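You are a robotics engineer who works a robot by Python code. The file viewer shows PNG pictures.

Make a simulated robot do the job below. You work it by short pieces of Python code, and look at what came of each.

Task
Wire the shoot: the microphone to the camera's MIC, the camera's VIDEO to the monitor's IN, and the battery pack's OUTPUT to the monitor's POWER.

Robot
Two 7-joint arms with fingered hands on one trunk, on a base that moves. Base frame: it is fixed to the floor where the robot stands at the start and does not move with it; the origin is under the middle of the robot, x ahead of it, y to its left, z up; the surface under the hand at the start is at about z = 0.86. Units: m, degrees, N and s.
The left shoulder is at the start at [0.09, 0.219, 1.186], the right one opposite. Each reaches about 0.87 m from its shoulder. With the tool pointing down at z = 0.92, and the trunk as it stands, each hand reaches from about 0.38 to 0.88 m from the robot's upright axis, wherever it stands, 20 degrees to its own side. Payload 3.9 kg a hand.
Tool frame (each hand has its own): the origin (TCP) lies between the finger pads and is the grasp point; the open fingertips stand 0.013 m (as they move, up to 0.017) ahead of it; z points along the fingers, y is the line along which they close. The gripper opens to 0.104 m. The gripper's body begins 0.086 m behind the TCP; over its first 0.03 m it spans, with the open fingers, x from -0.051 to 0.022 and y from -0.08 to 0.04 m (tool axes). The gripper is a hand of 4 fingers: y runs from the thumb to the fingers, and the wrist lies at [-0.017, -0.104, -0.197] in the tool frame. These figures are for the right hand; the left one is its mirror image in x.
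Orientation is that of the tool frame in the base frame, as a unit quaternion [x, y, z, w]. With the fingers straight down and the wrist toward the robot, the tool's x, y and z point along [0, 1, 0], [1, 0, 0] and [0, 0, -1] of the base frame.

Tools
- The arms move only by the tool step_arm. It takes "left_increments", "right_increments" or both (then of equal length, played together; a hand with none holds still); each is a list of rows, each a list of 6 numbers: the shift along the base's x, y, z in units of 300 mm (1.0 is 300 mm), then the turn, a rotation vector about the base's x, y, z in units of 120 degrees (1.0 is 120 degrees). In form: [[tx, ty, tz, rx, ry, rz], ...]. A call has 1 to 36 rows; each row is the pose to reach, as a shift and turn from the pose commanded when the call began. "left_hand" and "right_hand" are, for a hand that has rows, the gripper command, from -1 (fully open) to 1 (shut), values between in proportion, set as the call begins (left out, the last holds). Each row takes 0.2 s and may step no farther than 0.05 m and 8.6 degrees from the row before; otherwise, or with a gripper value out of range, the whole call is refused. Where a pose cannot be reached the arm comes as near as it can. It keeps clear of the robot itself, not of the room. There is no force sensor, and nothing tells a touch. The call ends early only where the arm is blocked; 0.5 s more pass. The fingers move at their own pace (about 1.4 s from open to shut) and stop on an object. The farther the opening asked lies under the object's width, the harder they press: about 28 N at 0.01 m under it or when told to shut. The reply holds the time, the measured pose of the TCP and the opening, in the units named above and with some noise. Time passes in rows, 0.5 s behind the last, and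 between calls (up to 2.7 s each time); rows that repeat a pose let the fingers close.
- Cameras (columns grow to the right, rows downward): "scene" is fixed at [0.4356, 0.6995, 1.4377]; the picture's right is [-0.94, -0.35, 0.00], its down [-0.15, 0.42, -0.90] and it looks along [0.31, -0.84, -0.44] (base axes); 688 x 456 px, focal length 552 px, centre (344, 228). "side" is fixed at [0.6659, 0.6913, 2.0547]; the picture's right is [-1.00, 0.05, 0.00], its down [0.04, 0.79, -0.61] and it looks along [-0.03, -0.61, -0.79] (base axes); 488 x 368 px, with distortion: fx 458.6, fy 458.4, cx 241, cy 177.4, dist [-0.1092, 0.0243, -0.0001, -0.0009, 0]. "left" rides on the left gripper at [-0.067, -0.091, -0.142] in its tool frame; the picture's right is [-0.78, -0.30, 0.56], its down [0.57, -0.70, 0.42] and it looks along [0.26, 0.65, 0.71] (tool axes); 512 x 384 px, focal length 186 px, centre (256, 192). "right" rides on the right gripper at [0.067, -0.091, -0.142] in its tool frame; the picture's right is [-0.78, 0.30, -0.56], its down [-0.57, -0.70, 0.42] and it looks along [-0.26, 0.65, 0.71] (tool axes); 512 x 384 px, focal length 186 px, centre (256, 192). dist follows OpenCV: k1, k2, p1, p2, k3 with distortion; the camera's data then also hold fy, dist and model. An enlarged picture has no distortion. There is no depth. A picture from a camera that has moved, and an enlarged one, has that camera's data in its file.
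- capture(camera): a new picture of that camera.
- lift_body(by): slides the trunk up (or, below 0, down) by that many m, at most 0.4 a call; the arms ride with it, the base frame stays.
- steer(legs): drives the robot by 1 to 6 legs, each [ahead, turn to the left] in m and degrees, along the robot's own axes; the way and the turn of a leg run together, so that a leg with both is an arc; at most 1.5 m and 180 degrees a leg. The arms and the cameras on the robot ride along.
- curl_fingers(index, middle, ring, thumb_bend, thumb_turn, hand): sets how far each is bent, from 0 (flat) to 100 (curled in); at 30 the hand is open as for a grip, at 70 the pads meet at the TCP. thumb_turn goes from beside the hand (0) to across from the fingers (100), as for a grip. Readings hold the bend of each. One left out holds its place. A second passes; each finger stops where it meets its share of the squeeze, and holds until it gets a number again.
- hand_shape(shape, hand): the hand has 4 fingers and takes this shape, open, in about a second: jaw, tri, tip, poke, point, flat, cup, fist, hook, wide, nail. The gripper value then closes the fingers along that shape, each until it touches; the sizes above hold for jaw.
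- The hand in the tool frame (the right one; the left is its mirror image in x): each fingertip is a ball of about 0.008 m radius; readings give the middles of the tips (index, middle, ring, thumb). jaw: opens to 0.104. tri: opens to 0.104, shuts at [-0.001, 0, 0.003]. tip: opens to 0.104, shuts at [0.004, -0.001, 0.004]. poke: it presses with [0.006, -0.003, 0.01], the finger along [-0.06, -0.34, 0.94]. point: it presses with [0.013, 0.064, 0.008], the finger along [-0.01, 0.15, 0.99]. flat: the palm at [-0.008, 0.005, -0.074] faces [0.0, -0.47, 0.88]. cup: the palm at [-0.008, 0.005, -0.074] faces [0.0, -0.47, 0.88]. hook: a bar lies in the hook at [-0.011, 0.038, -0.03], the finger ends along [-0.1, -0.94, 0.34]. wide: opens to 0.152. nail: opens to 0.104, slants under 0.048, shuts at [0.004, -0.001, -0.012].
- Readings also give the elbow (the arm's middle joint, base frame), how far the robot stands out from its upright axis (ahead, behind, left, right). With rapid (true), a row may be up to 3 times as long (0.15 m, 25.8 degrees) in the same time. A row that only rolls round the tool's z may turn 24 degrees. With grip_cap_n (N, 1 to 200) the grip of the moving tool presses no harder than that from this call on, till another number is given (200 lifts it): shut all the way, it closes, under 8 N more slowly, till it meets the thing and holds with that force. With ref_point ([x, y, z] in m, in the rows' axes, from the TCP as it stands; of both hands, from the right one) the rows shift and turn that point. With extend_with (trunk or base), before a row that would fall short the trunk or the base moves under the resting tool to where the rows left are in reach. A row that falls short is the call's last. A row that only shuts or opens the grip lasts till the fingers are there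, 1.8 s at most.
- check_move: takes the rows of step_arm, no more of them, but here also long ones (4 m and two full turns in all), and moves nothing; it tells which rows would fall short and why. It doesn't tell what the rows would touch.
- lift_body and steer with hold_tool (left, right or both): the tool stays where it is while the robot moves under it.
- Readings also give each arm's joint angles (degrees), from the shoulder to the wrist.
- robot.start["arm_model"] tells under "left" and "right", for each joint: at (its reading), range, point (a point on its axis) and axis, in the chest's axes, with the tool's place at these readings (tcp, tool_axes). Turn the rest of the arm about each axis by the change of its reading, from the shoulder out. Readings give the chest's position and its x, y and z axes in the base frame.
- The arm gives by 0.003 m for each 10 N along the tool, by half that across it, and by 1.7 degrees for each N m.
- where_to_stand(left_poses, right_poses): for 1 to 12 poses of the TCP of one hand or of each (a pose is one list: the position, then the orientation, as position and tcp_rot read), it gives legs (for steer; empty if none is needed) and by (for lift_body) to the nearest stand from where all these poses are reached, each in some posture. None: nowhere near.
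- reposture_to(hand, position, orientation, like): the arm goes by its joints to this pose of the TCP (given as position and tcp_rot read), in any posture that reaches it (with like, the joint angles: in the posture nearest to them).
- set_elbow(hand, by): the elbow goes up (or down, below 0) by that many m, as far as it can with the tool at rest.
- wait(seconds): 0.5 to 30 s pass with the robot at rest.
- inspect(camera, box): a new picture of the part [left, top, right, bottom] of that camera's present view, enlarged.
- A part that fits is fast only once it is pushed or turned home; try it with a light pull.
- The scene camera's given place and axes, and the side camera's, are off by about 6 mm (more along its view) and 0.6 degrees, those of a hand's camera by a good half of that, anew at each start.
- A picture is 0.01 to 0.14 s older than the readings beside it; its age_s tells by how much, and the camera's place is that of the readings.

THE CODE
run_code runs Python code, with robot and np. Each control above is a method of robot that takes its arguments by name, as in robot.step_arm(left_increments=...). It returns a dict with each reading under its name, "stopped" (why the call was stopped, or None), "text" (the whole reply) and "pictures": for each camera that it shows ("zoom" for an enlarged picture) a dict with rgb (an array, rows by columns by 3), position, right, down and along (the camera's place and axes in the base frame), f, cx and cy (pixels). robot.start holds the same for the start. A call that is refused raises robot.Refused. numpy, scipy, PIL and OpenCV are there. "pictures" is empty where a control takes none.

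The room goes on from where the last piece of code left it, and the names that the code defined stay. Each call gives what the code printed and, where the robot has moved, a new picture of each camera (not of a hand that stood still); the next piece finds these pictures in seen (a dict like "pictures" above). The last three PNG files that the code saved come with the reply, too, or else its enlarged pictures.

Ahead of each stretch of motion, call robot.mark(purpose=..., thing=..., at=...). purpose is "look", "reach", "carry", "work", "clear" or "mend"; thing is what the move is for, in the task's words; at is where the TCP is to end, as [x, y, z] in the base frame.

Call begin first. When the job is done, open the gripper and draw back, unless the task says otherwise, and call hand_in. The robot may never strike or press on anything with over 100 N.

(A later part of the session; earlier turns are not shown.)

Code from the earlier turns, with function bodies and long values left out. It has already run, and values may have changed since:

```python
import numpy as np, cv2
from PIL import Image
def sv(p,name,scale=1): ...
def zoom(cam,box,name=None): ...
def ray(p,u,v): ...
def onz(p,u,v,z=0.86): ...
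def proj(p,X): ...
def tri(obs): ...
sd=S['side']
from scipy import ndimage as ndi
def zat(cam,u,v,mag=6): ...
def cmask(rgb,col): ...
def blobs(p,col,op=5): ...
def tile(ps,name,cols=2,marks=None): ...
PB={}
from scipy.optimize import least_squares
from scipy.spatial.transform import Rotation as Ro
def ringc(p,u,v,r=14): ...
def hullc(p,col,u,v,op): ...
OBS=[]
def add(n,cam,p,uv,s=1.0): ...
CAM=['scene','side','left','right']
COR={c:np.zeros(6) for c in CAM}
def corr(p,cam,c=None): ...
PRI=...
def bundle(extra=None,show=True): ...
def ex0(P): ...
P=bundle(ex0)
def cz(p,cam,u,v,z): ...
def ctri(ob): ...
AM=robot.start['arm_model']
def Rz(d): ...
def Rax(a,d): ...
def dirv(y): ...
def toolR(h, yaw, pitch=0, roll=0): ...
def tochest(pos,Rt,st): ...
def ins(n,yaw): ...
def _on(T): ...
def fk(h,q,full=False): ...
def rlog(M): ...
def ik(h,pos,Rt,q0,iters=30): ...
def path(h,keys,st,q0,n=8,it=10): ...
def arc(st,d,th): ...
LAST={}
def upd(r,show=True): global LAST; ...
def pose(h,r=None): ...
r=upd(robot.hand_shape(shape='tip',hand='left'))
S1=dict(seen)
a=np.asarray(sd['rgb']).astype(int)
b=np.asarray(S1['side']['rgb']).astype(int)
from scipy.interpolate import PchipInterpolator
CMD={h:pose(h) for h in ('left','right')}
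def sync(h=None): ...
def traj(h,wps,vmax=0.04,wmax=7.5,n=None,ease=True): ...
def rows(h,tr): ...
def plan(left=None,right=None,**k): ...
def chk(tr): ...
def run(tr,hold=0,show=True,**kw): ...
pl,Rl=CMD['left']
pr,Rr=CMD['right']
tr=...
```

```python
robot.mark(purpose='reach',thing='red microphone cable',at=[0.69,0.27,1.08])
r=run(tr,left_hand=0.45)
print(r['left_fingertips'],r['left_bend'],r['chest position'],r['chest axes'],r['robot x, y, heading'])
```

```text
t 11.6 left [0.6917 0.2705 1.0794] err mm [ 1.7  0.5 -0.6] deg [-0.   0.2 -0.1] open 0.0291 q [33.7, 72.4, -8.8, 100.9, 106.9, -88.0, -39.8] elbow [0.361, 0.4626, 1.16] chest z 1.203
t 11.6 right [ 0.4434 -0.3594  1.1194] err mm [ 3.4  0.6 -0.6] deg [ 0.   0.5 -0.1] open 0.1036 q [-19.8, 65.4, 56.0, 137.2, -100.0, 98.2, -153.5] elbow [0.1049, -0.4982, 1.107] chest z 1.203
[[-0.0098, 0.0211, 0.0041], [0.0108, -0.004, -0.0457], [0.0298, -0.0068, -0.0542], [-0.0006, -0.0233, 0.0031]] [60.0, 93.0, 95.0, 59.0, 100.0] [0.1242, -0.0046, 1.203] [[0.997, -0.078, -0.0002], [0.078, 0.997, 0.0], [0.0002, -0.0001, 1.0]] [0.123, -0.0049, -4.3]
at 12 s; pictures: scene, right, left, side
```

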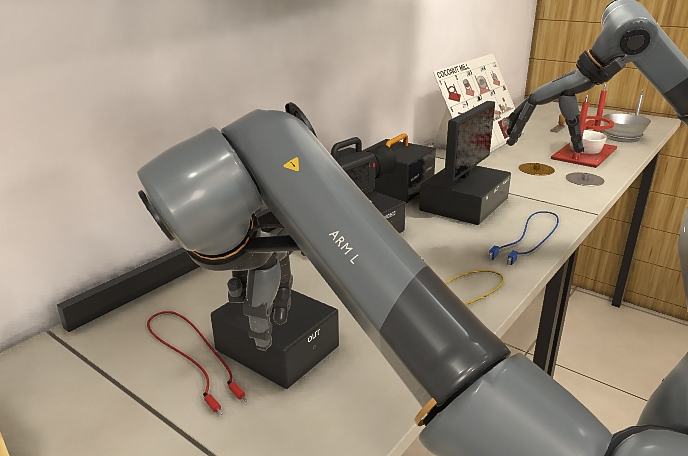

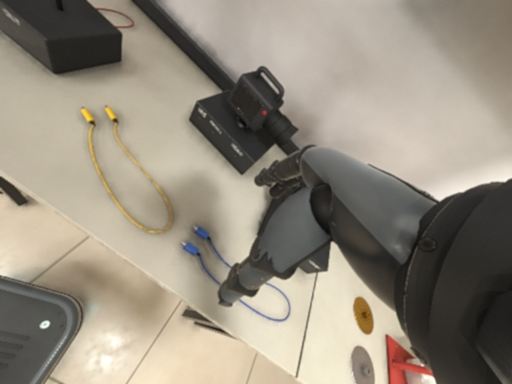

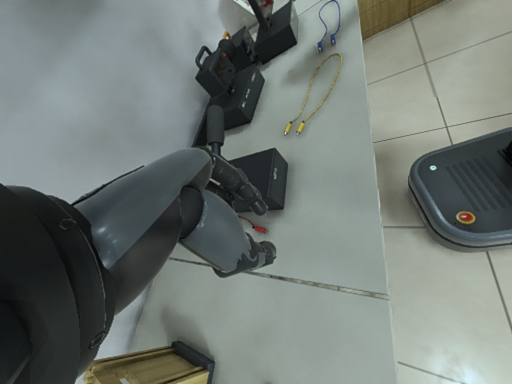

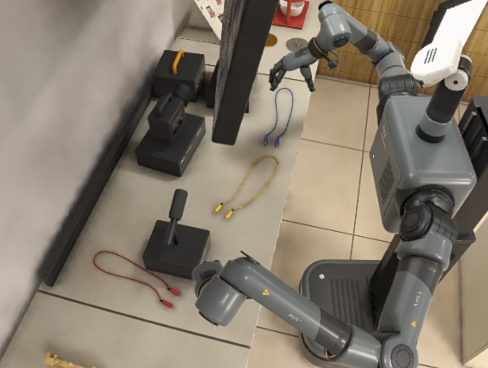

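```python
for i in range(3):
    p=zat('left',256,192);print(p['position'],p['along'],p['f'],p['cx'],p['cy'])
FULL={}
def full(cam):
    FULL[cam]=robot.capture(camera=cam)['pictures'][cam];return FULL[cam]
def zpt(cam,X,mag=6,f=None):
    f=f or FULL[cam];q=corr(f,cam);u,v=proj(q,X)
    if cam=='side':
        x=(u-f['cx'])/f['f'];y=(v-f['cy'])/f['f'];r2=x*x+y*y;k=1-0.1092*r2+0.0243*r2*r2
        u=f['cx']+f['f']*x*k;v=f['cy']+f['f']*y*k
    return zat(cam,u,v,mag)
def crop(p,uv,half=64,s=2):
    im=np.asarray(p['rgb']).astype(np.uint8)
    M=np.array([[s,0,half*s-uv[0]*s],[0,s,half*s-uv[1]*s]],float)
    return cv2.warpAffine(im,M,(2*half*s,2*half*s),flags=cv2.INTER_CUBIC)
def reobs(cam,names,fn):
    full(cam);out={};ims=[];ms=[]
    for n in names:
        p=zpt(cam,P[n]);q=corr(p,cam);uv=proj(q,P[n]);dist=(P[n]-q['position'])@q['along'];pxmm=q['f']/dist/1000
        try:
            if n[0] in 'ryb' and n[1] in '12':
                op=int(pxmm*7)|1
                m=cmask(p['rgb'],n[0]);m=cv2.morphologyEx(ndi.binary_fill_holes(m).astype(np.uint8),cv2.MORPH_OPEN,cv2.getStructuringElement(cv2.MORPH_ELLIPSE,(op,op)))
                ys,xs=np.nonzero(m);i=np.argmin((xs-uv[0])**2+(ys-uv[1])**2)
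                d=hullc(p,n[0],xs[i],ys[i],op)
            else: d=ringc(p,uv[0],uv[1],pxmm*(11 if n in('VID','IN','MOUT') else 6.5))
        except Exception as e: d=uv;print(n,'fail')
        out[n]=(p,np.array(d));ims.append(crop(p,uv));ms.append([(np.array(d)-uv)*2+128])
        print(cam,n,'off px',np.round(np.array(d)-uv,1),'px/mm',round(pxmm,2))
    tile(ims,fn,5,ms);return out
oL=reobs('left',['r1','y1','y2','b1','b2','OUT','MIC','PH','VID'],'a.png')
oR=reobs('right',['y1','y2','b1','b2','MIC','PH','VID','LED'],'b.png')
```

```text
[0.6031 0.3409 1.221 ] [ 0.4217 -0.5551 -0.717 ] 1107.9 256.0 192.0
[0.6031 0.3409 1.221 ] [ 0.4217 -0.5551 -0.717 ] 1107.9 256.0 192.0
[0.6031 0.3409 1.221 ] [ 0.4217 -0.5551 -0.717 ] 1107.9 256.0 192.0
left r1 off px [  32.8 -105.5] px/mm 2.63
left y1 off px [ 2.3 -8.8] px/mm 2.1
left y2 off px [ 2.7 -8.8] px/mm 2.21
left b1 off px [ -0.2 -13.8] px/mm 1.82
left b2 off px [ -0.4 -17.9] px/mm 1.9
left OUT off px [ 1.5 -6.1] px/mm 2.63
left MIC off px [-0.5 -7.1] px/mm 1.75
left PH off px [-0.2 -7.1] px/mm 1.7
left VID off px [-0.7 -7.3] px/mm 1.62
right y1 off px [-8.1 -6.9] px/mm 2.72
right y2 off px [-9.9 -6.9] px/mm 2.92
right b1 off px [-4.7 -2.1] px/mm 2.76
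right b2 off px [-4.2 -0.9] px/mm 2.95
right MIC off px [-1.8 -3.6] px/mm 2.2
right PH off px [-0.8 -2.6] px/mm 2.17
right VID off px [ 0.4 -2.6] px/mm 2.14
right LED off px [ 3.8 -0.7] px/mm 2.49
at 12 s; pictures: a.png, b.png
```

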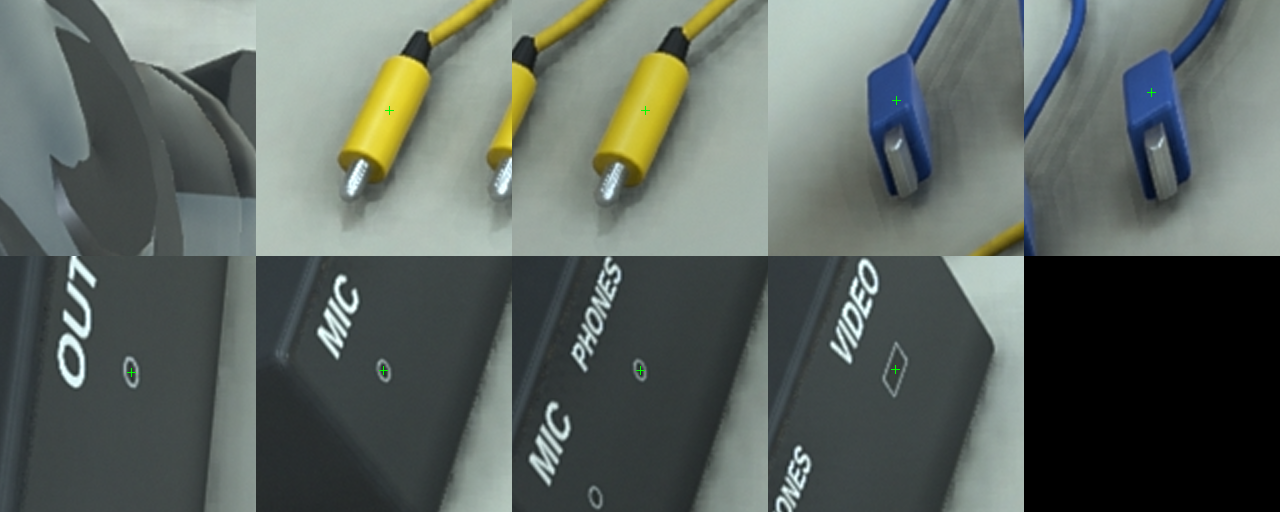

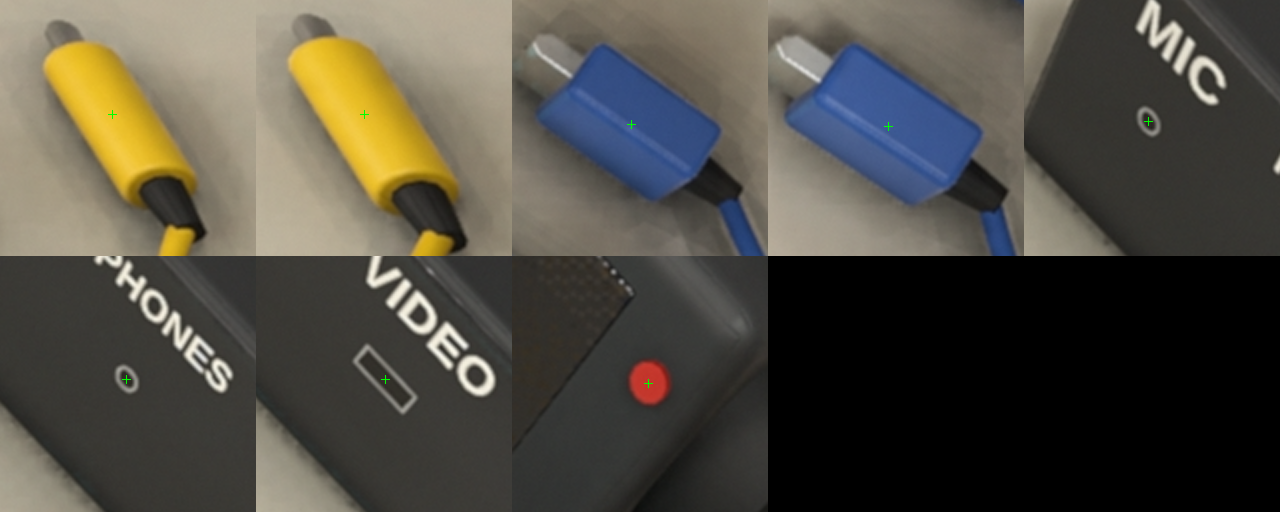

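```python
OBS[:]=[o for o in OBS if not(o[0] in('b1','b2') and o[1]=='scene')]
OBS[:]=[o[:5]+(5.0,) if (o[0] in('b1','b2') and o[1]=='side') else o for o in OBS]
for n in ['y1','y2','OUT','MIC','PH','VID']: add(n,'left',*oL[n])
for n in ['y1','y2','b1','b2','MIC','PH','VID','LED']: add(n,'right',*oR[n])
def vkey(cam,p): return (cam,)+tuple(np.round(p['position'],4))+tuple(np.round(p['along'],4))
VN={}
def camRt(p):
    return _on(np.stack([p['right'],p['down'],p['along']],1)),np.array(p['position'],float)
def bundle(extra=None,show=True):
    names=sorted(set(o[0] for o in OBS));ni={n:i for i,n in enumerate(names)}
    vk=sorted(set(vkey(o[1],o[2]) for o in OBS if o[1] in('left','right')));vi={k:i for i,k in enumerate(vk)}
    X0=[]
    for n in names:
        if n in P: X0.append(P[n]);continue
        ob=[(corr(o[2],o[1]),o[3],o[4]) for o in OBS if o[0]==n]
        X0.append(tri(ob)[0] if len(ob)>1 else onz(*ob[0],0.9))
    nv=len(vk);o0=24+6*nv
    x0=np.concatenate([np.concatenate([COR[c] for c in CAM]),np.zeros(6*nv),np.ravel(X0)])
    Rs=np.array([camRt(o[2])[0] for o in OBS]);ts=np.array([o[2]['position'] for o in OBS])
    ci=np.array([CAM.index(o[1]) for o in OBS]);pi=np.array([ni[o[0]] for o in OBS]);vv=np.array([vi.get(vkey(o[1],o[2]),nv) for o in OBS])
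    f=np.array([o[2]['f'] for o in OBS]);c0=np.array([[o[2]['cx']-.5,o[2]['cy']-.5] for o in OBS]);uv=np.array([[o[3],o[4]] for o in OBS]);sg=np.array([o[5] for o in OBS])
    pri=np.concatenate([PRI[c] for c in CAM]+[[.0003]*3+[np.radians(.05)]*3]*nv)
    def res(x,det=False):
        C=x[:24].reshape(4,6);V=np.r_[x[24:o0].reshape(nv,6),np.zeros((1,6))];X=x[o0:].reshape(-1,3)
        c=C[ci]+V[vv]
        Y=np.einsum('nji,nj->ni',Rs,X[pi]-ts)-c[:,:3]
        Y=Ro.from_rotvec(-c[:,3:]).apply(Y)
        r=(c0+f[:,None]*Y[:,:2]/Y[:,2:]-uv)/sg[:,None]
        PP={n:X[i] for n,i in ni.items()}
        if det: return C,V,PP,r
        return np.r_[r.ravel(),x[:o0]/pri,extra(PP) if extra else []]
    s=least_squares(res,x0,x_scale=0.003,loss='soft_l1',f_scale=2.0)
    C,V,PP,r=res(s.x,True)
    sdv=np.sqrt(np.diag(np.linalg.pinv(s.jac.T@s.jac)))
    for i,c in enumerate(CAM): COR[c]=C[i].copy()
    for k,i in vi.items(): VN[k]=V[i].copy()
    if show:
        for i,c in enumerate(CAM): print(c,np.round(C[i][:3]*1000,1),np.round(np.degrees(C[i][3:]),2),'sd',np.round(sdv[6*i:6*i+3]*1000,1))
        for i,n in enumerate(names): print(n,PP[n],np.round(sdv[o0+3*i:o0+3*i+3]*1000,1))
        print('view noise',np.round(np.abs(V[:nv,:3]).max()*1000,2),np.round(np.degrees(np.abs(V[:nv,3:]).max()),3),'rms',np.sqrt((r**2).mean()))
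        print([(o[0],o[1],np.round(rr,1).tolist()) for o,rr in zip(OBS,r) if np.linalg.norm(rr)>1.5])
    P.update({k:v.copy() for k,v in PP.items()})
_corr0=corr
def corr(p,cam,c=None):
    if c is None: c=COR[cam]+VN.get(vkey(cam,p),0)
    q=_corr0(p,cam,c);q['cx']=p['cx']-.5;q['cy']=p['cy']-.5
    return q
bundle(ex0)
```

```text
scene [-6.9 -1.8 13.5] [-0.06 -0.34  0.28] sd [2.5 2.7 3.1]
side [ 1.3 -0.5 10.6] [-0.16  0.36  0.03] sd [4.  4.  4.5]
left [-2.6 -1.1  2.6] [ 0.04  0.26 -0.02] sd [1.7 1.5 2.2]
right [-3.8 -1.1 -0.7] [-0.25 -0.35 -0.16] sd [2.2 1.9 2.3]
BOUT [ 0.7414 -0.6115  0.8998] [2.3 4.4 3.7]
CHG [ 0.722  -0.6871  0.8998] [2.5 5.2 3.7]
IN [ 0.5514 -0.5356  0.9022] [2.  3.  3.3]
LED [ 0.778  -0.3715  1.0317] [1.7 2.1 2.9]
MIC [ 0.7882 -0.2488  0.9018] [1.3 1.7 3. ]
MOUT [ 0.5366 -0.593   0.9021] [2.1 3.3 3.3]
OUT [0.7244 0.0831 0.9032] [0.8 0.9 2.8]
PH [ 0.7688 -0.2942  0.9018] [1.4 1.9 3. ]
POW [ 0.5206 -0.6547  0.9023] [2.2 3.7 3.5]
VID [ 0.7376 -0.3668  0.9016] [1.5 2.1 3.1]
b1 [ 0.5102 -0.3666  0.8738] [1.7 2.2 3.1]
b2 [ 0.472  -0.3574  0.8738] [1.7 2.1 3.1]
r1 [0.8283 0.2066 0.8696] [1.1 1.  3. ]
r2 [0.8091 0.1732 0.8696] [1. 1. 3.]
y1 [ 0.6831 -0.093   0.8707] [1.  1.3 2.9]
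y2 [ 0.6507 -0.0689  0.8707] [1.  1.2 2.9]
view noise 0.3 0.037 rms 0.44599666936290455
[]
at 12 s; pictures: none, as the robot has not moved
```

```python
def tips(h,r=None):
    p,R=pose(h,r);return p+np.array((r or LAST)[h+'_fingertips'])@R.T
def sphere_outline(q,X,rad,n=48):
    d=X-q['position'];L=np.linalg.norm(d);d/=L
    a=np.cross(d,[0.3,0.2,1]);a/=np.linalg.norm(a);b=np.cross(d,a)
    t=np.linspace(0,2*np.pi,n,endpoint=False)
    return proj(q,X+rad/np.sqrt(1-(rad/L)**2)*(np.outer(np.cos(t),a)+np.outer(np.sin(t),b)))
def dots(im,pts,col=(0,255,0),r=0):
    for u,v in pts:
        if np.isfinite(u) and abs(u)<1e4 and abs(v)<1e4: cv2.circle(im,(int(round(u)),int(round(v))),r,col,-1)
    return im
full('scene');full('side')
ims=[];TP={}
for cam,h,i in [('left','left',0),('left','left',3),('right','right',0),('right','right',3),('scene','left',3),('scene','right',3)]:
    X=tips(h)[i];p=zpt(cam,X);q=corr(p,cam);uv=proj(q,X);TP[cam,h,i]=(p,X,uv)
    im=crop(p,uv,100,2.5) if False else cv2.warpAffine(np.asarray(p['rgb']).astype(np.uint8),np.array([[2.5,0,250-uv[0]*2.5],[0,2.5,250-uv[1]*2.5]]),(500,500),flags=cv2.INTER_CUBIC)
    im=np.clip((im/255.)**0.7*255,0,255).astype(np.uint8)
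    dots(im,(sphere_outline(q,X,0.008)-uv)*2.5+250,r=1);ims.append(im)
tile(ims,'a.png',3)
```

```text
at 12 s; pictures: a.png
```

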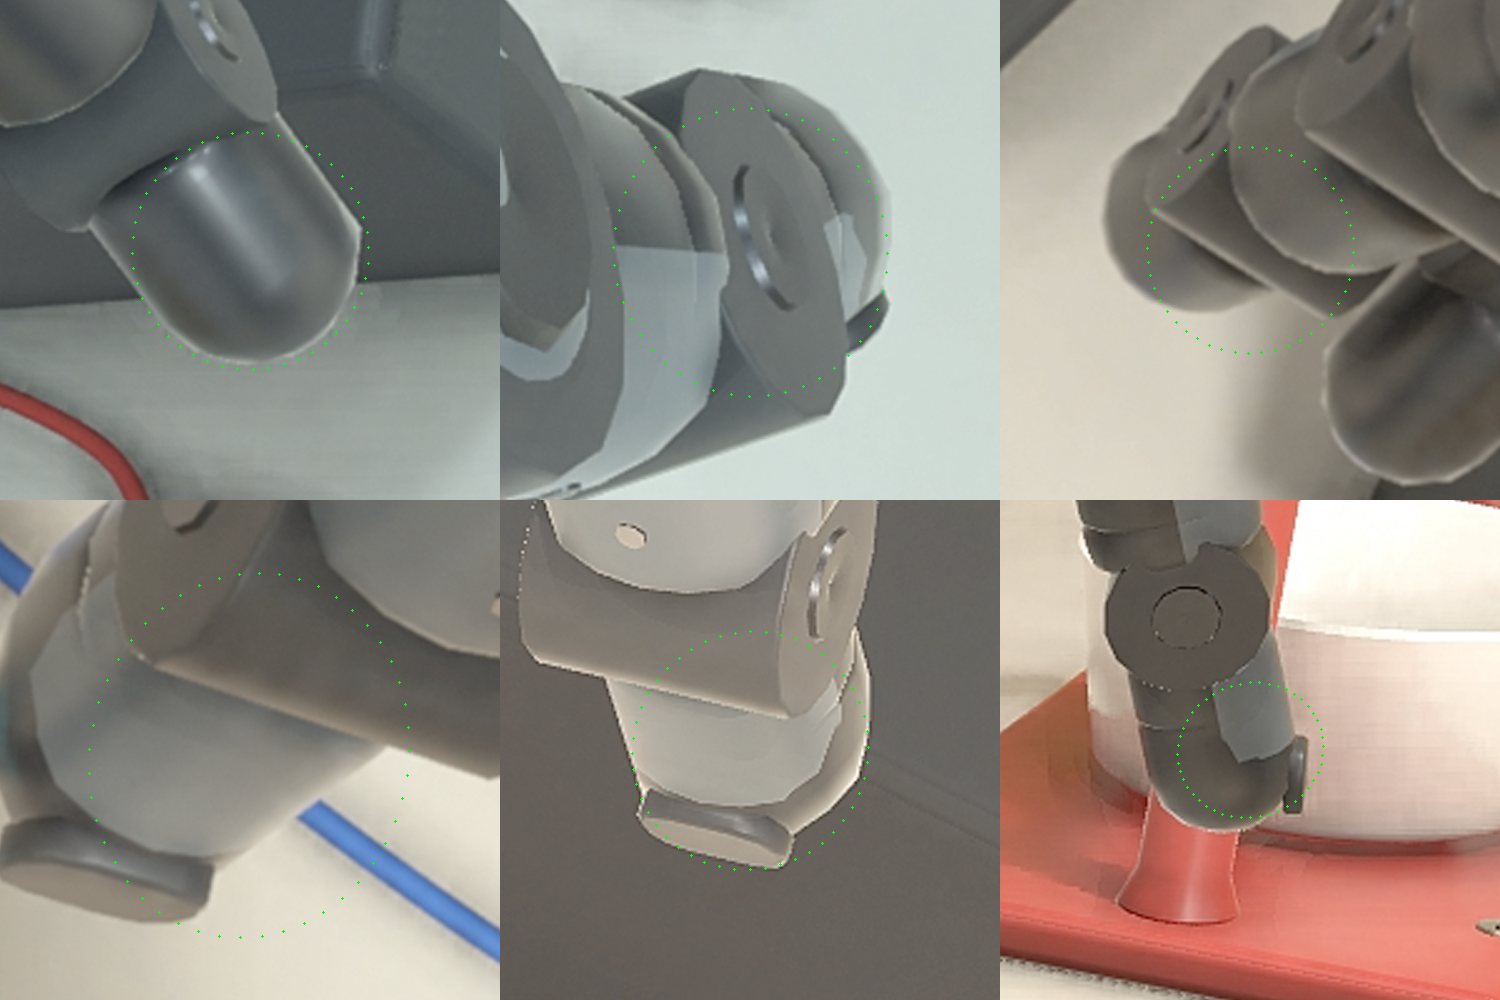

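```python
FIX={}
for k,off,s in [(('left','left',0),(0,1),1.5),(('left','left',3),(-3,-22),6),(('right','right',0),(-48,-37),1.5),(('right','right',3),(-85,-55),8),(('scene','left',3),(-3,-20),5),(('scene','right',3),(-28,7),1.2)]:
    p,X,uv=TP[k];n='tip%s%d_0'%(k[1],k[2]);P[n]=X.copy();FIX[n]=X.copy()
    add(n,k[0],p,uv+np.array(off)/2.5,s)
def ex1(PP):
    return list(ex0(PP))+list(np.ravel([(PP[n]-X)/.0005 for n,X in FIX.items()]))
bundle(ex1)
```

```text
scene [-6.1 -1.2  9.2] [-0.01 -0.32  0.31] sd [1.9 1.7 1.8]
side [ 1.3 -0.5  3.9] [-0.1   0.4   0.06] sd [3.9 3.9 2.6]
left [-2.8 -1.3  0. ] [0.01 0.34 0.02] sd [0.6 0.8 1.2]
right [-0.1  0.9 -2.1] [-0.39 -0.42 -0.18] sd [0.8 0.8 0.9]
BOUT [ 0.7407 -0.6172  0.8987] [1.6 3.7 2.2]
CHG [ 0.7212 -0.6935  0.8987] [1.7 4.5 2.2]
IN [ 0.5496 -0.5413  0.9007] [1.  1.8 1.4]
LED [ 0.7778 -0.376   1.0312] [1.  0.8 1.1]
MIC [ 0.7882 -0.2526  0.9003] [0.9 0.8 1.1]
MOUT [ 0.5347 -0.5992  0.9006] [1.  2.  1.4]
OUT [0.7242 0.0819 0.9014] [0.6 0.7 1. ]
PH [ 0.7687 -0.2982  0.9002] [0.9 0.8 1.1]
POW [ 0.5186 -0.6613  0.9008] [1.1 2.5 1.6]
VID [ 0.7371 -0.3713  0.9001] [0.9 0.9 1.1]
b1 [ 0.5082 -0.3711  0.8725] [0.9 0.9 1.5]
b2 [ 0.4698 -0.3617  0.8724] [0.8 0.9 1.6]
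r1 [0.8289 0.2061 0.8676] [0.8 0.8 1.2]
r2 [0.8095 0.1725 0.8676] [0.8 0.8 1.2]
tipleft0_0 [0.6877 0.2477 1.0753] [0.4 0.4 0.5]
tipleft3_0 [0.6851 0.2927 1.0764] [0.4 0.5 0.5]
tipright0_0 [ 0.5032 -0.3573  1.1156] [0.5 0.5 0.5]
tipright3_0 [ 0.3838 -0.3483  1.1196] [0.5 0.5 0.5]
y1 [ 0.6824 -0.0955  0.8689] [0.6 0.7 0.9]
y2 [ 0.6499 -0.0713  0.8689] [0.6 0.7 0.9]
view noise 0.39 0.058 rms 0.4658504080540584
[('y2', 'right', [-1.5, 0.6])]
at 12 s; pictures: none, as the robot has not moved
```

```python
robot.mark(purpose='reach',thing='red microphone cable',at=[0.78,0.23,1.08])
r=upd(robot.steer(legs=[[0.085,-3]]));sync()
print(r['chest axes'])
```

```text
t 13.1 stopped None base [0.2058, -0.0126, -7.2] chest [0.2109, -0.0132, 1.2011]
left [0.7918, 0.2323, 1.0762] [0.994, 0.105, -0.003, -0.002] open 0.0291 q [33.7, 72.4, -8.8, 100.9, 106.9, -88.0, -39.7]
right [0.513, -0.3843, 1.1189] [0.783, 0.622, -0.003, -0.003] open 0.1036 q [-19.7, 65.5, 56.0, 137.1, -100.0, 98.2, -153.5]
[[0.9916, -0.1294, -0.0028], [0.1294, 0.9916, 0.0001], [0.0028, -0.0005, 1.0]]
at 13 s; pictures: scene, right, left, side
```

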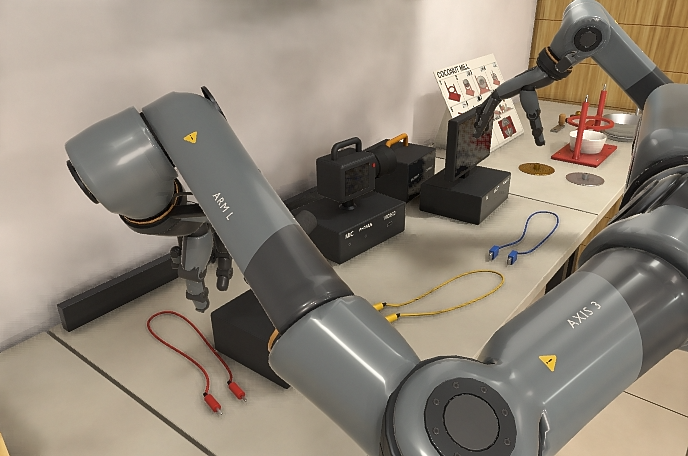

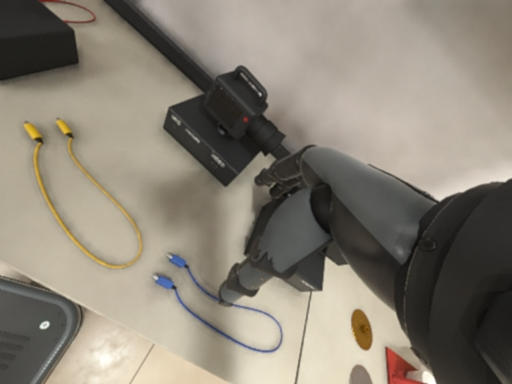

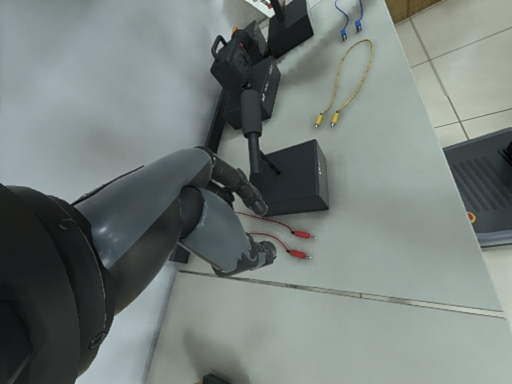

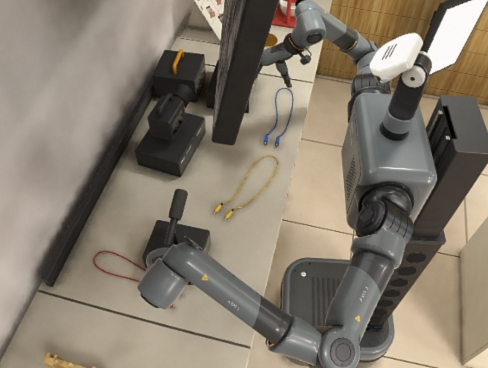

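```python
def fresh():
    r=robot.capture(camera='scene');FULL['scene']=r['pictures']['scene']
    if 'left_position' in r: upd(r,False)
    return r
r=fresh();print(list(r.keys()));print(pose('left')[0],LAST['chest axes'],LAST['time_s'])
# hand outline from the earlier side-on scene picture
ph=np.array([0.6597,0.1054,1.2704]);Rh=Ro.from_quat([0.734,0.679,0.001,0.0]).as_matrix()
q=corr(S1['scene'],'scene');im=np.asarray(S1['scene']['rgb']).astype(np.uint8)
outs=[]
for xt in (-0.012,0.035):
    ys=np.linspace(-0.08,0.09,681);zs=np.linspace(-0.12,0.02,561)
    Y,Zg=np.meshgrid(ys,zs);X=ph+np.stack([0*Y+xt,Y,Zg],-1)@Rh.T
    uv=proj(q,X).astype(np.float32);w=cv2.remap(im,uv[...,0],uv[...,1],cv2.INTER_CUBIC)
    for y in np.arange(-0.08,0.091,0.02): cv2.line(w,(int((y+0.08)*4000),0),(int((y+0.08)*4000),560),(0,255,0) if abs(y)<1e-6 else (0,120,255),1)
    for z in np.arange(-0.12,0.021,0.02): cv2.line(w,(0,int((z+0.12)*4000)),(680,int((z+0.12)*4000)),(0,255,0) if abs(z)<1e-6 else (0,120,255),1)
    outs.append(w)
tile(outs,'a.png')
def cyl_pts(c,a,r,s0,s1,n=32):
    u=np.cross(a,[0.01,0.02,1]);u/=np.linalg.norm(u);v=np.cross(a,u);t=np.linspace(0,2*np.pi,n,endpoint=False)
    ring=r*(np.outer(np.cos(t),u)+np.outer(np.sin(t),v))
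    return np.r_[c+a*s0+ring,c+a*s1+ring]
def hull_sd(pts2,xy):
    h=cv2.convexHull(pts2.astype(np.float32),returnPoints=False)[:,0];H=pts2[h]
    E=np.roll(H,-1,0)-H;L=np.linalg.norm(E,axis=1);ok=L>1e-6;H=H[ok];E=E[ok]/L[ok,None]
    N=np.stack([E[:,1],-E[:,0]],1)
    if ((H.mean(0)-H)*N).sum(1).mean()>0:N=-N
    return ((xy[:,None,:]-H[None])*N[None]).sum(-1).max(1)
def edgepts(p,col,uv,op):
    m=cmask(p['rgb'],col).astype(np.uint8)
    m=cv2.morphologyEx(m,cv2.MORPH_CLOSE,np.ones((3,3),np.uint8))
    lab,n=ndi.label(m);ys,xs=np.nonzero(m);i=np.argmin((xs-uv[0])**2+(ys-uv[1])**2)
    m=(lab==lab[ys[i],xs[i]]).astype(np.uint8)
    c=max(cv2.findContours(m,cv2.RETR_EXTERNAL,cv2.CHAIN_APPROX_NONE)[0],key=len)[:,0,:].astype(float)
    return c
def axv(yaw,el): return dirv(yaw)*np.cos(np.radians(el))+np.array([0,0,np.sin(np.radians(el))])
def fitcyl(views,col,c0,yaw0,el0=0,dims=None,name=None):
    V=[]
    for cam,p in views:
        q=corr(p,cam);V.append((q,edgepts(p,col,proj(q,c0),0)))
    def un(x): return x[:3]*1e-3,axv(x[3],x[4]),*((x[5]*1e-3,x[6]*1e-3) if dims is None else dims)
    def res(x):
        c,a,r,hl=un(x)
        return np.concatenate([hull_sd(proj(q,cyl_pts(c,a,r,-hl,hl)),e)+0.5 for q,e in V])
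    x=np.r_[c0*1e3,yaw0,el0,[6.8,14.5] if dims is None else []]
    for fs in (5,2,1): x=least_squares(res,x,loss='cauchy',f_scale=fs,diff_step=None,x_scale=1.0).x
    c,a,r,hl=un(x)
    print(c,'yaw %.1f el %.1f r %.2f hl %.2f'%(x[3],x[4],r*1e3,hl*1e3),'med res',np.round(np.median(np.abs(res(x))),2))
    return c,a,r,hl
for n,cs,yaw in [('r1',['scene','side','left','right'],150),('r2',['scene','side','left'],150),('y1',['scene','side','left','right'],54),('y2',['scene','side','left','right'],54)]:
    print(n,end=' ');fitcyl([(c,PB[n[0],c][0]) for c in cs],n[0],P[n],yaw)
```

```text
['stopped', 'text', 'taken', 'pictures']
[0.7918 0.2323 1.0762] [[0.9916, -0.1294, -0.0028], [0.1294, 0.9916, 0.0001], [0.0028, -0.0005, 1.0]] 13.1
r1 [0.8291 0.2058 0.8674] yaw 149.5 el 0.3 r 6.00 hl 13.77 med res 0.35
r2 [0.8095 0.1725 0.8676] yaw 149.4 el 0.5 r 6.08 hl 13.71 med res 0.34
y1 [ 0.6831 -0.0961  0.8677] yaw 53.0 el -0.3 r 6.07 hl 13.57 med res 0.43
y2 [ 0.6504 -0.0718  0.8677] yaw 53.2 el -0.3 r 6.07 hl 13.57 med res 0.46
at 13 s; pictures: a.png
```

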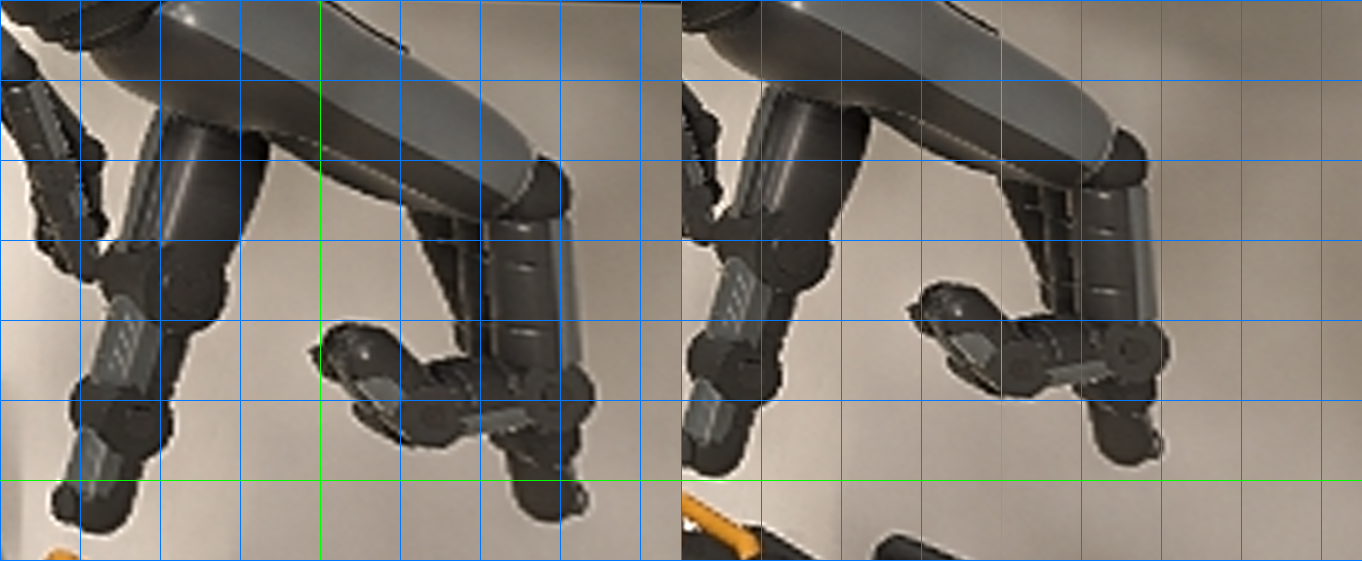

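```python
KAP=15.7
def G(h,kap=None):
    k=np.radians(KAP if kap is None else kap);c,s=np.cos(k),np.sin(k)
    return np.array([[c,s,0],[-s,c,0],[0,0,1]]) if h=='right' else np.array([[c,-s,0],[s,c,0],[0,0,1]])
_toolR0=toolR
def graspR(h,yaw,pitch=0,roll=0,kap=None): return _toolR0(h,yaw,pitch,roll)@G(h,kap).T
PC={'right':np.array([0.0045,-0.0005,0.0036]),'left':np.array([-0.0045,-0.0005,0.0036])}
def gpose(h,X,yaw,pitch=0,roll=0,kap=None):
    R=graspR(h,yaw,pitch,roll,kap);return np.array(X,float)-R@PC[h],R
def stand():
    c=LAST['chest position'];a=LAST['chest axes'][0];return (c[0],c[1],np.degrees(np.arctan2(a[1],a[0])),c[2]-1.1718)
def path(h,keys,st,q0,n=8,it=10):
    out=[];q=np.array(q0,float)
    for k in range(len(keys)):
        v1=np.r_[keys[k][1],keys[k][2:]]
        if k==0: seq=[v1]*3
        else:
            v0=np.r_[keys[k-1][1],keys[k-1][2:]];seq=[v0+(v1-v0)*s for s in np.linspace(0,1,n+1)[1:]]
        worst=999;we=0
        for v in seq:
            q,e,m=ik(h,*tochest(*gpose(h,v[:3],*v[3:]),st),q,it);worst=min(worst,m);we=max(we,e)
        out.append((keys[k][0],np.round(q).astype(int).tolist(),int(worst),round(float(we),3)))
    return out
st=stand();print(st)
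for roll in (0,-15,-30,-45,-60):
    kl=[('start',[0.79,0.23,1.08],-184,0,0),('r2',P['r2'],-210.6,22,0),('OUT',ins('OUT',-16),-16,22,roll),('r1',P['r1'],-210,22,0),('MIC',ins('MIC',-23),-23,22,roll)]
    print(roll)
    for a in path('left',kl,st,LAST['left_joint angles'])[1:]:print('   ',a)
```

```text
(0.2109, -0.0132, np.float64(-7.4348662204167795), 0.029300000000000104)
0
    ('r2', [64, 46, -62, 53, 114, -95, -73], 20, 0.0)
    ('OUT', [35, 43, -59, 129, 27, -115, 172], 0, 0.127)
    ('r1', [67, 39, -61, 36, 111, -100, -83], 8, 0.0)
    ('MIC', [72, -16, -68, 46, 34, -109, 167], 5, 0.0)
-15
    ('r2', [64, 46, -62, 53, 114, -95, -73], 20, 0.0)
    ('OUT', [29, 50, -50, 133, 38, -115, 172], 0, 0.008)
    ('r1', [66, 39, -57, 36, 107, -101, -82], 9, 0.0)
    ('MIC', [67, -5, -63, 64, 39, -106, 170], 1, 0.0)
-30
    ('r2', [64, 46, -62, 53, 114, -95, -73], 20, 0.0)
    ('OUT', [34, 68, -50, 137, 56, -91, 172], 0, 0.028)
    ('r1', [66, 39, -57, 36, 108, -101, -82], 10, 0.0)
    ('MIC', [64, 5, -61, 76, 48, -97, 172], 0, 0.007)
-45
    ('r2', [64, 46, -62, 53, 114, -95, -73], 20, 0.0)
    ('OUT', [47, 85, -65, 137, 73, -63, 172], 0, 0.008)
    ('r1', [67, 40, -62, 35, 112, -99, -83], 14, 0.0)
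    ('MIC', [68, 19, -69, 85, 67, -78, 172], 0, 0.031)
-60
    ('r2', [64, 46, -62, 53, 114, -95, -73], 20, 0.0)
    ('OUT', [55, 91, -75, 133, 92, -45, 159], 10, 0.0)
    ('r1', [68, 40, -65, 35, 114, -99, -83], 16, 0.0)
    ('MIC', [80, 30, -86, 89, 90, -50, 172], 0, 0.017)
at 13 s; pictures: none, as the robot has not moved
```

```python
def ik6(h,pos,Rt,q0,fix,iters=25):
    q=np.array(q0,float);idx=[i for i in range(7) if i!=fix]
    for it in range(iters):
        p,Rm,pts,axs=fk(h,q,True)
        e=np.r_[pos-p,0.3*rlog(Rt@Rm.T)]
        if np.linalg.norm(e)<1e-5:break
        J=np.r_[np.cross(axs,p-pts).T,0.3*axs.T][:,idx]
        dq=J.T@np.linalg.solve(J@J.T+1e-5*np.eye(6),e);n=np.abs(dq).max()
        if n>0.3:dq*=0.3/n
        q[idx]+=np.degrees(dq)
    return q,np.linalg.norm(e)
def manifold(h,pos,Rt,q0,steps=40):
    q=np.array(q0,float)
    def pr(q):
        for it in range(30):
            p,Rm,pts,axs=fk(h,q,True);e=np.r_[pos-p,0.3*rlog(Rt@Rm.T)];J=np.r_[np.cross(axs,p-pts).T,0.3*axs.T]
            if np.linalg.norm(e)<1e-5:break
            dq=J.T@np.linalg.solve(J@J.T+1e-5*np.eye(6),e);n=np.abs(dq).max()
            q=q+np.degrees(dq*(0.3/n if n>0.3 else 1))
        return q,J,np.linalg.norm(e)
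    q,J,e=pr(q)
    if e>1e-3:return []
    out=[q];n0=np.linalg.svd(J)[2][-1]
    for sg in (1,-1):
        qq=q.copy();n=n0*sg;part=[]
        for k in range(steps):
            qq,J,e=pr(qq+n*8);nn=np.linalg.svd(J)[2][-1];n=nn*np.sign(nn@n);part.append(qq)
        out=out+part if sg==1 else part[::-1]+out
    return out
def marg(h,q): rg=np.array(AM[h]['range']);return np.minimum(q-rg[:,0],rg[:,1]-q).min()
for n,yaw in (('OUT',-16),('MIC',-23)):
  for pitch in (12,22):
    for roll in (0,-20,-35,-50,-65):
        M=manifold('left',*tochest(*gpose('left',ins(n,yaw),yaw,pitch,roll),st),[50,40,-55,110,50,-90,165])
        ms=[marg('left',q) for q in M];i=int(np.argmax(ms))
        print(n,pitch,roll,round(ms[i]),np.round(M[i]).astype(int),''.join('#' if m>8 else '+' if m>0 else '.' for m in ms))
```

```text
OUT 12 0 1 [   5  -22  -19  105  -60 -113   98] ..................+..............................................................
OUT 12 -20 2 [  36   54  -48  130   56 -113  170] .......................................++........................................
OUT 12 -35 11 [  25   55  -34  130   62 -104  161] ...................................+++##++++++++++++++....++++...................
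OUT 12 -50 17 [ 15  54 -22 127  70 -97 152] .................................++##########################++..................
OUT 12 -65 22 [  99   82 -121  122  127  -39  128] ...............................++##############################+++...............
OUT 22 0 6 [  -1  -16  -26  111  -56 -109  107] ...................+++...........................................................
OUT 22 -20 2 [  25   49  -44  134   38 -113  170] ....................++...............+...........................................
OUT 22 -35 9 [  14   49  -30  134   46 -104  163] .................................+++#+++.........................................
OUT 22 -50 12 [   5   40  -16  132   53 -101  152] ..............................+++########+++++++++++++...........................
OUT 22 -65 16 [  0  34  -6 128  63 -98 144] .............................++################################++++..............
Traceback (most recent call last):
  File "code26", line 36, in <module>
    ms=[marg('left',q) for q in M];i=int(np.argmax(ms))
                                         ~~~~~~~~~^^^^
ValueError: attempt to get argmax of an empty sequence
at 13 s; pictures: none, as the robot has not moved
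```

```python
for n,yaw in (('MIC',-23),):
  for pitch in (15,22):
    for roll in (-20,-35,-50,-65):
        M=manifold('left',*tochest(*gpose('left',ins(n,yaw),yaw,pitch,roll),st),[70,10,-70,80,65,-80,165])
        if not M: print(pitch,roll,'none');continue
        ms=[marg('left',q) for q in M];i=int(np.argmax(ms))
        print(n,pitch,roll,round(ms[i]),np.round(M[i]).astype(int),''.join('#' if m>8 else '+' if m>0 else '.' for m in ms))
ZT=0.8612
def nowpose(h):
    p=robot.capture(camera=h)['pictures'][h];return p
# settled tool pose from the hand camera's nominal mount
MOUNT={}
for h in ('left','right'):
    Rc,tc=camRt(robot.start['pictures'][h]);p,R=pose(h,robot.start);MOUNT[h]=(R.T@Rc,R.T@(tc-p))
def toolfromcam(h,pic=None):
    Rc,tc=camRt(pic or nowpose(h));R=Rc@MOUNT[h][0].T;return tc-R@MOUNT[h][1],R
for h in ('left','right'):
    p,R=toolfromcam(h);print(h,p,p-CMD[h][0],np.degrees(Ro.from_matrix(R@CMD[h][1].T).as_rotvec()),MOUNT[h][1]);CMD[h]=(p,R)
a2=dirv(149.4);g2=np.array([0.8095,0.1725,ZT+0.008])-0.001*a2
out=dirv(73.8)
pg,Rg=gpose('left',g2,-210.6,20,0)
tr=plan(left=[(pg+out*0.025+[-0.01,0,0.11],Rg),(pg+out*0.004+[0,0,0.028],Rg,0.03)])
chk(tr)
```

```text
MIC 15 -20 11 [ 123  -12 -134   58  147  -61  159] .............................++++++#+++++........++++####+.......................
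MIC 15 -35 16 [ 120    1 -127   69  145  -49  156] ............................+++######+++++......+++++####++......................
MIC 15 -50 20 [ 112   14 -119   76  140  -41  152] ............................++#########+++++++++++#######++......................
MIC 15 -65 27 [  99   24 -107   79  135  -38  145] ............................++##########################+........................
MIC 22 -20 8 [  58   -9  -51   65   24 -107  163] ............................+++++++++..................+++++.....................
MIC 22 -35 12 [  49   -8  -41   73   23 -103  159] ............................++####+++..................+++#+.....................
MIC 22 -50 17 [ 43  -5 -35  80  30 -97 155] ............................++######+++..............+++###+.....................
MIC 22 -65 21 [ 106   23 -116   84  141  -26  151] ............................++########++++++++++++++######+......................
left [0.7913 0.2302 1.079 ] [-0.0005 -0.0021  0.0028] [ 0.111  -0.1152 -0.0719] [-0.0661 -0.0922 -0.14  ]
right [ 0.5104 -0.3861  1.1207] [-0.0026 -0.0018  0.0018] [ 0.0495 -0.0421  0.0889] [ 0.0676 -0.0895 -0.1411]
9 rows: every row is in reach
left fingertips at the last pose, as now bent (base frame): [[0.8, 0.158, 0.896], [0.839, 0.169, 0.939], [0.86, 0.166, 0.94], [0.82, 0.198, 0.898]]
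at 13 s; pictures: scene, side
```

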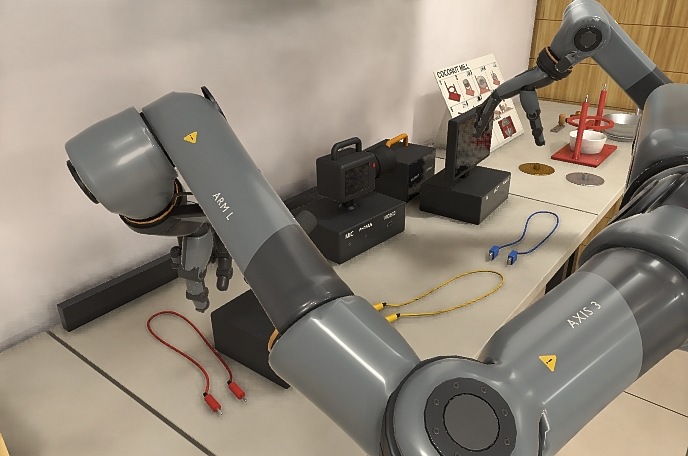

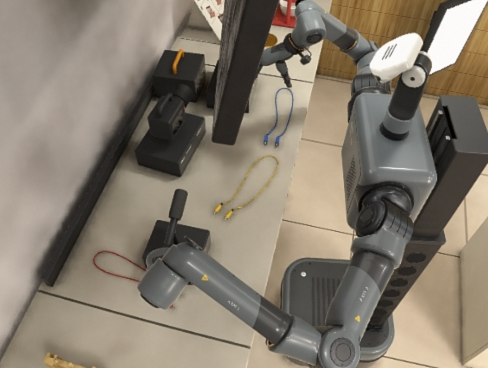

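```python
MLOG={'left':[],'right':[]}
def logm(r):
    for h in ('left','right'):
        if h in r.get('pictures',{}) and h+'_position' in r:
            Rc,tc=camRt(r['pictures'][h]);p,R=pose(h,r);MLOG[h].append((R.T@Rc,R.T@(tc-p)))
            MOUNT[h]=(_on(np.mean([m[0] for m in MLOG[h]],0)),np.mean([m[1] for m in MLOG[h]],0))
logm(robot.start)
_upd0=upd
def upd(r,show=True):
    logm(r);return _upd0(r,show)
robot.mark(purpose='reach',thing='red plug for the microphone OUT',at=list(map(float,pg)))
r=run(tr,left_hand=0.6)
print(r['left_fingertips'],r['pictures'].keys())
for h in MLOG: print(h,[m[1] for m in MLOG[h]])
print(toolfromcam('left')[0],CMD['left'][0])
```

```text
t 15.3 left [0.8148 0.1764 0.8983] err mm [-1.7  2.7 -0.8] deg [-0.2 -0.1  0.3] open 0.0185 q [55.6, 44.6, -41.3, 59.5, 100.3, -102.1, -68.8] elbow [0.5718, 0.3125, 1.1191] chest z 1.2035
[[-0.0082, 0.0162, 0.0048], [0.0107, -0.003, -0.0454], [0.0298, -0.0068, -0.0542], [-0.0004, -0.0188, 0.0027]] dict_keys([])
left [array([-0.0661, -0.0922, -0.14  ])]
right [array([ 0.0676, -0.0895, -0.1411])]
[0.8146 0.1746 0.901 ] [0.8165 0.1737 0.8991]
at 15 s; pictures: scene, left, side
```

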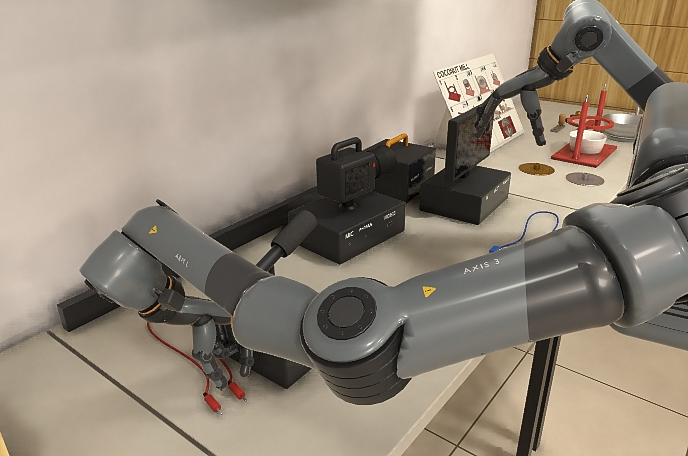

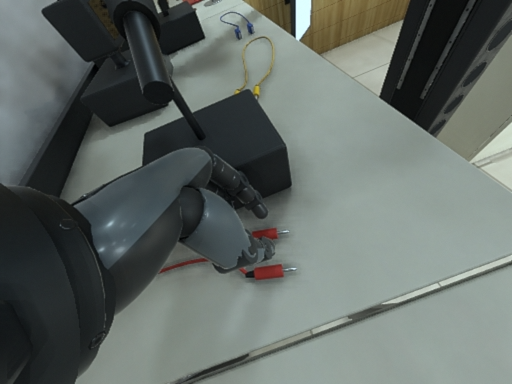

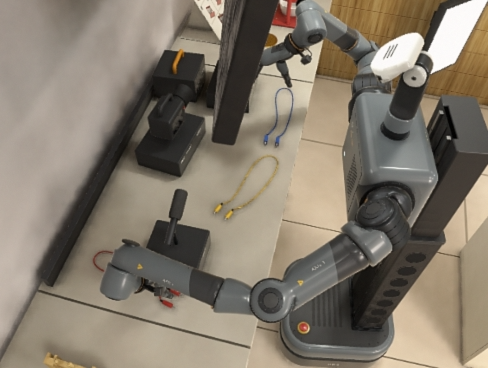

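```python
MOUNT['left']=(MOUNT['left'][0],np.array([-0.067,-0.091,-0.142]));MOUNT['right']=(MOUNT['right'][0],np.array([0.067,-0.091,-0.142]))
MLOG={'left':[],'right':[]}
def logm(r): pass
def logmount(h):
    Rc,tc=camRt(nowpose(h));p,R=pose(h);MLOG[h].append((R.T@Rc,R.T@(tc-p)))
logmount('left');print(MLOG['left'][-1][1],np.degrees(Ro.from_matrix(MLOG['left'][-1][0]@MOUNT['left'][0].T).as_rotvec()))
print(toolfromcam('left')[0])
def tipsc(h):
    p,R=toolfromcam(h);return p+np.array(LAST[h+'_fingertips'])@R.T
for c in ('left','scene','side'): full(c)
pL=zpt('left',(P['r1']+P['r2'])/2,5);pS=zpt('scene',P['r2']+[0,0,0.02],5)
def overlay(p,cam,cyls=(),sph=(),pts=(),gam=0.8):
    q=corr(p,cam);im=np.clip((np.asarray(p['rgb'])/255.)**gam*255,0,255).astype(np.uint8).copy()
    for c,a,r,s0,s1 in cyls: dots(im,proj(q,cyl_pts(c,a,r,s0,s1,24)))
    for X,r in sph: dots(im,sphere_outline(q,X,r),(0,255,255))
    for X in pts: dots(im,[proj(q,X)],(255,0,255),1)
    return im
T=tipsc('left');print(T)
cy=[(np.array([0.8291,0.2058,0.8675]),dirv(149.5),.0062,-.0138,.0138),(np.array([0.8095,0.1725,0.8675]),dirv(149.4),.0062,-.0138,.0138)]
ims=[overlay(p,c,cy,[(T[0],.0076),(T[3],.0085)]) for p,c in ((pL,'left'),(pS,'scene'))]
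tile([cv2.resize(i,None,fx=1.4,fy=1.4,interpolation=cv2.INTER_CUBIC) for i in ims],'a.png')
```

```text
[-0.0668 -0.0904 -0.1428] [0.1276 0.0804 0.0772]
[0.8152 0.1759 0.8989]
[[0.8019 0.163  0.8956]
 [0.8391 0.1686 0.9384]
 [0.8602 0.1664 0.9408]
 [0.8191 0.1944 0.8982]]
at 15 s; pictures: a.png
```

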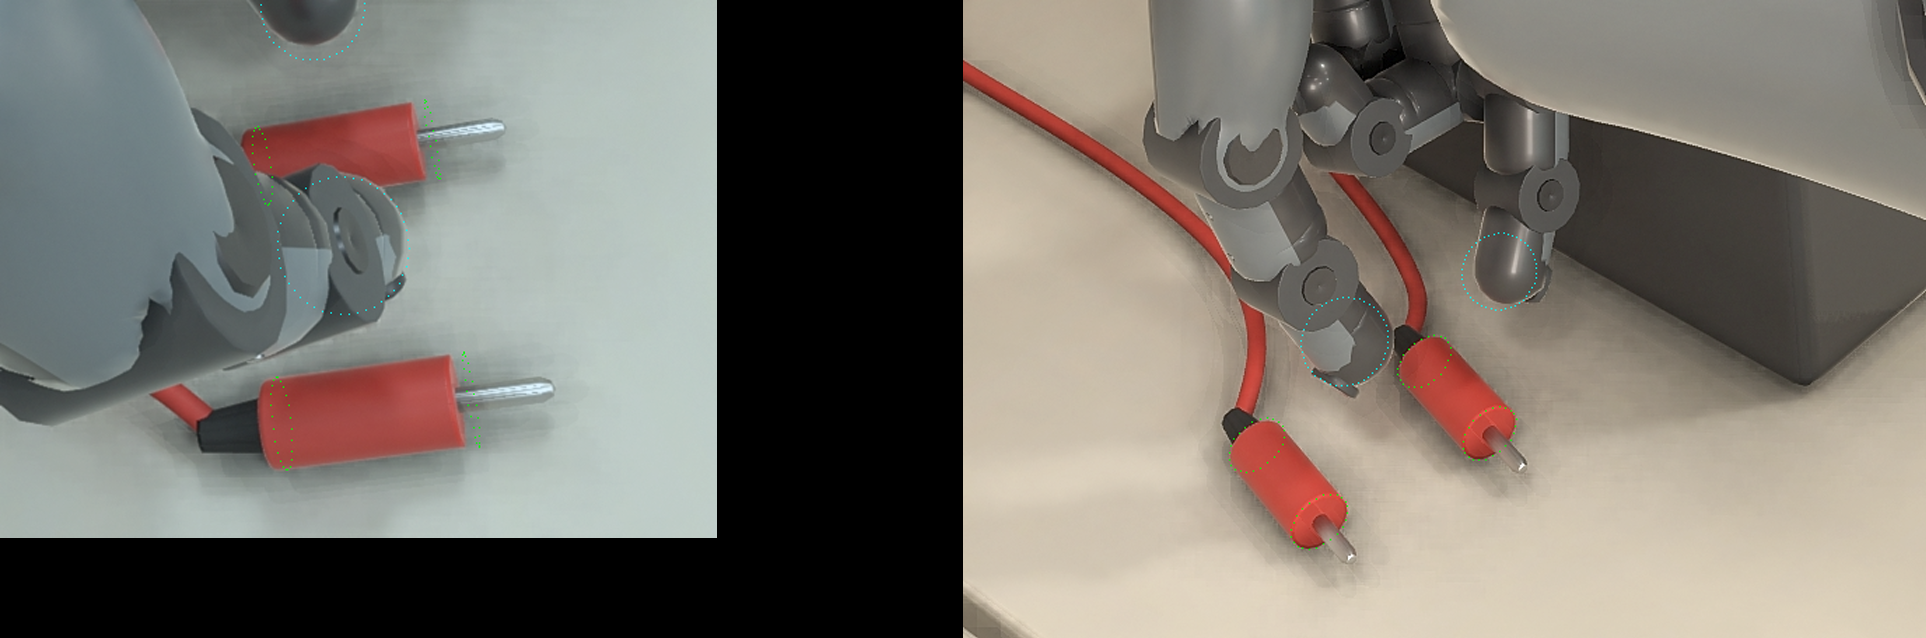

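```python
def rebase(h):
    p,R=toolfromcam(h);p2,R2=pose(h);CMD[h]=((p+p2)/2,_on(R+R2))
rebase('left')
pg,Rg=gpose('left',g2+[0,0,-0.0003],-210.6,20,0)
print(pg-CMD['left'][0])
tr=plan(left=[(pg+[0,0,0.012],Rg,0.012),(pg,Rg,0.006)])
r=run(tr)
print(r['left_fingertips'],toolfromcam('left')[0]-pg)
for c in ('left','scene'): full(c)
pL=zpt('left',P['r2'],5);pS=zpt('scene',P['r2']+[0,0,0.01],6)
tile([cv2.resize(overlay(p,c),None,fx=1.4,fy=1.4,interpolation=cv2.INTER_CUBIC) for p,c in ((pL,'left'),(pS,'scene'))],'a.png')
```

```text
[ 0.0004 -0.0063 -0.0278]
t 16.5 left [0.8147 0.1716 0.8722] err mm [-0.7  1.7  1.4] deg [-0.4  0.1  0.1] open 0.0183 q [55.2, 41.8, -42.3, 55.7, 98.6, -100.5, -71.5] elbow [0.5737, 0.3022, 1.1139] chest z 1.2036
[[-0.0081, 0.0168, 0.0033], [0.0107, -0.003, -0.0454], [0.0298, -0.0068, -0.0542], [-0.0004, -0.0188, 0.0027]] [-0.0009  0.0025  0.0021]
at 17 s; pictures: scene, left, side, a.png
```

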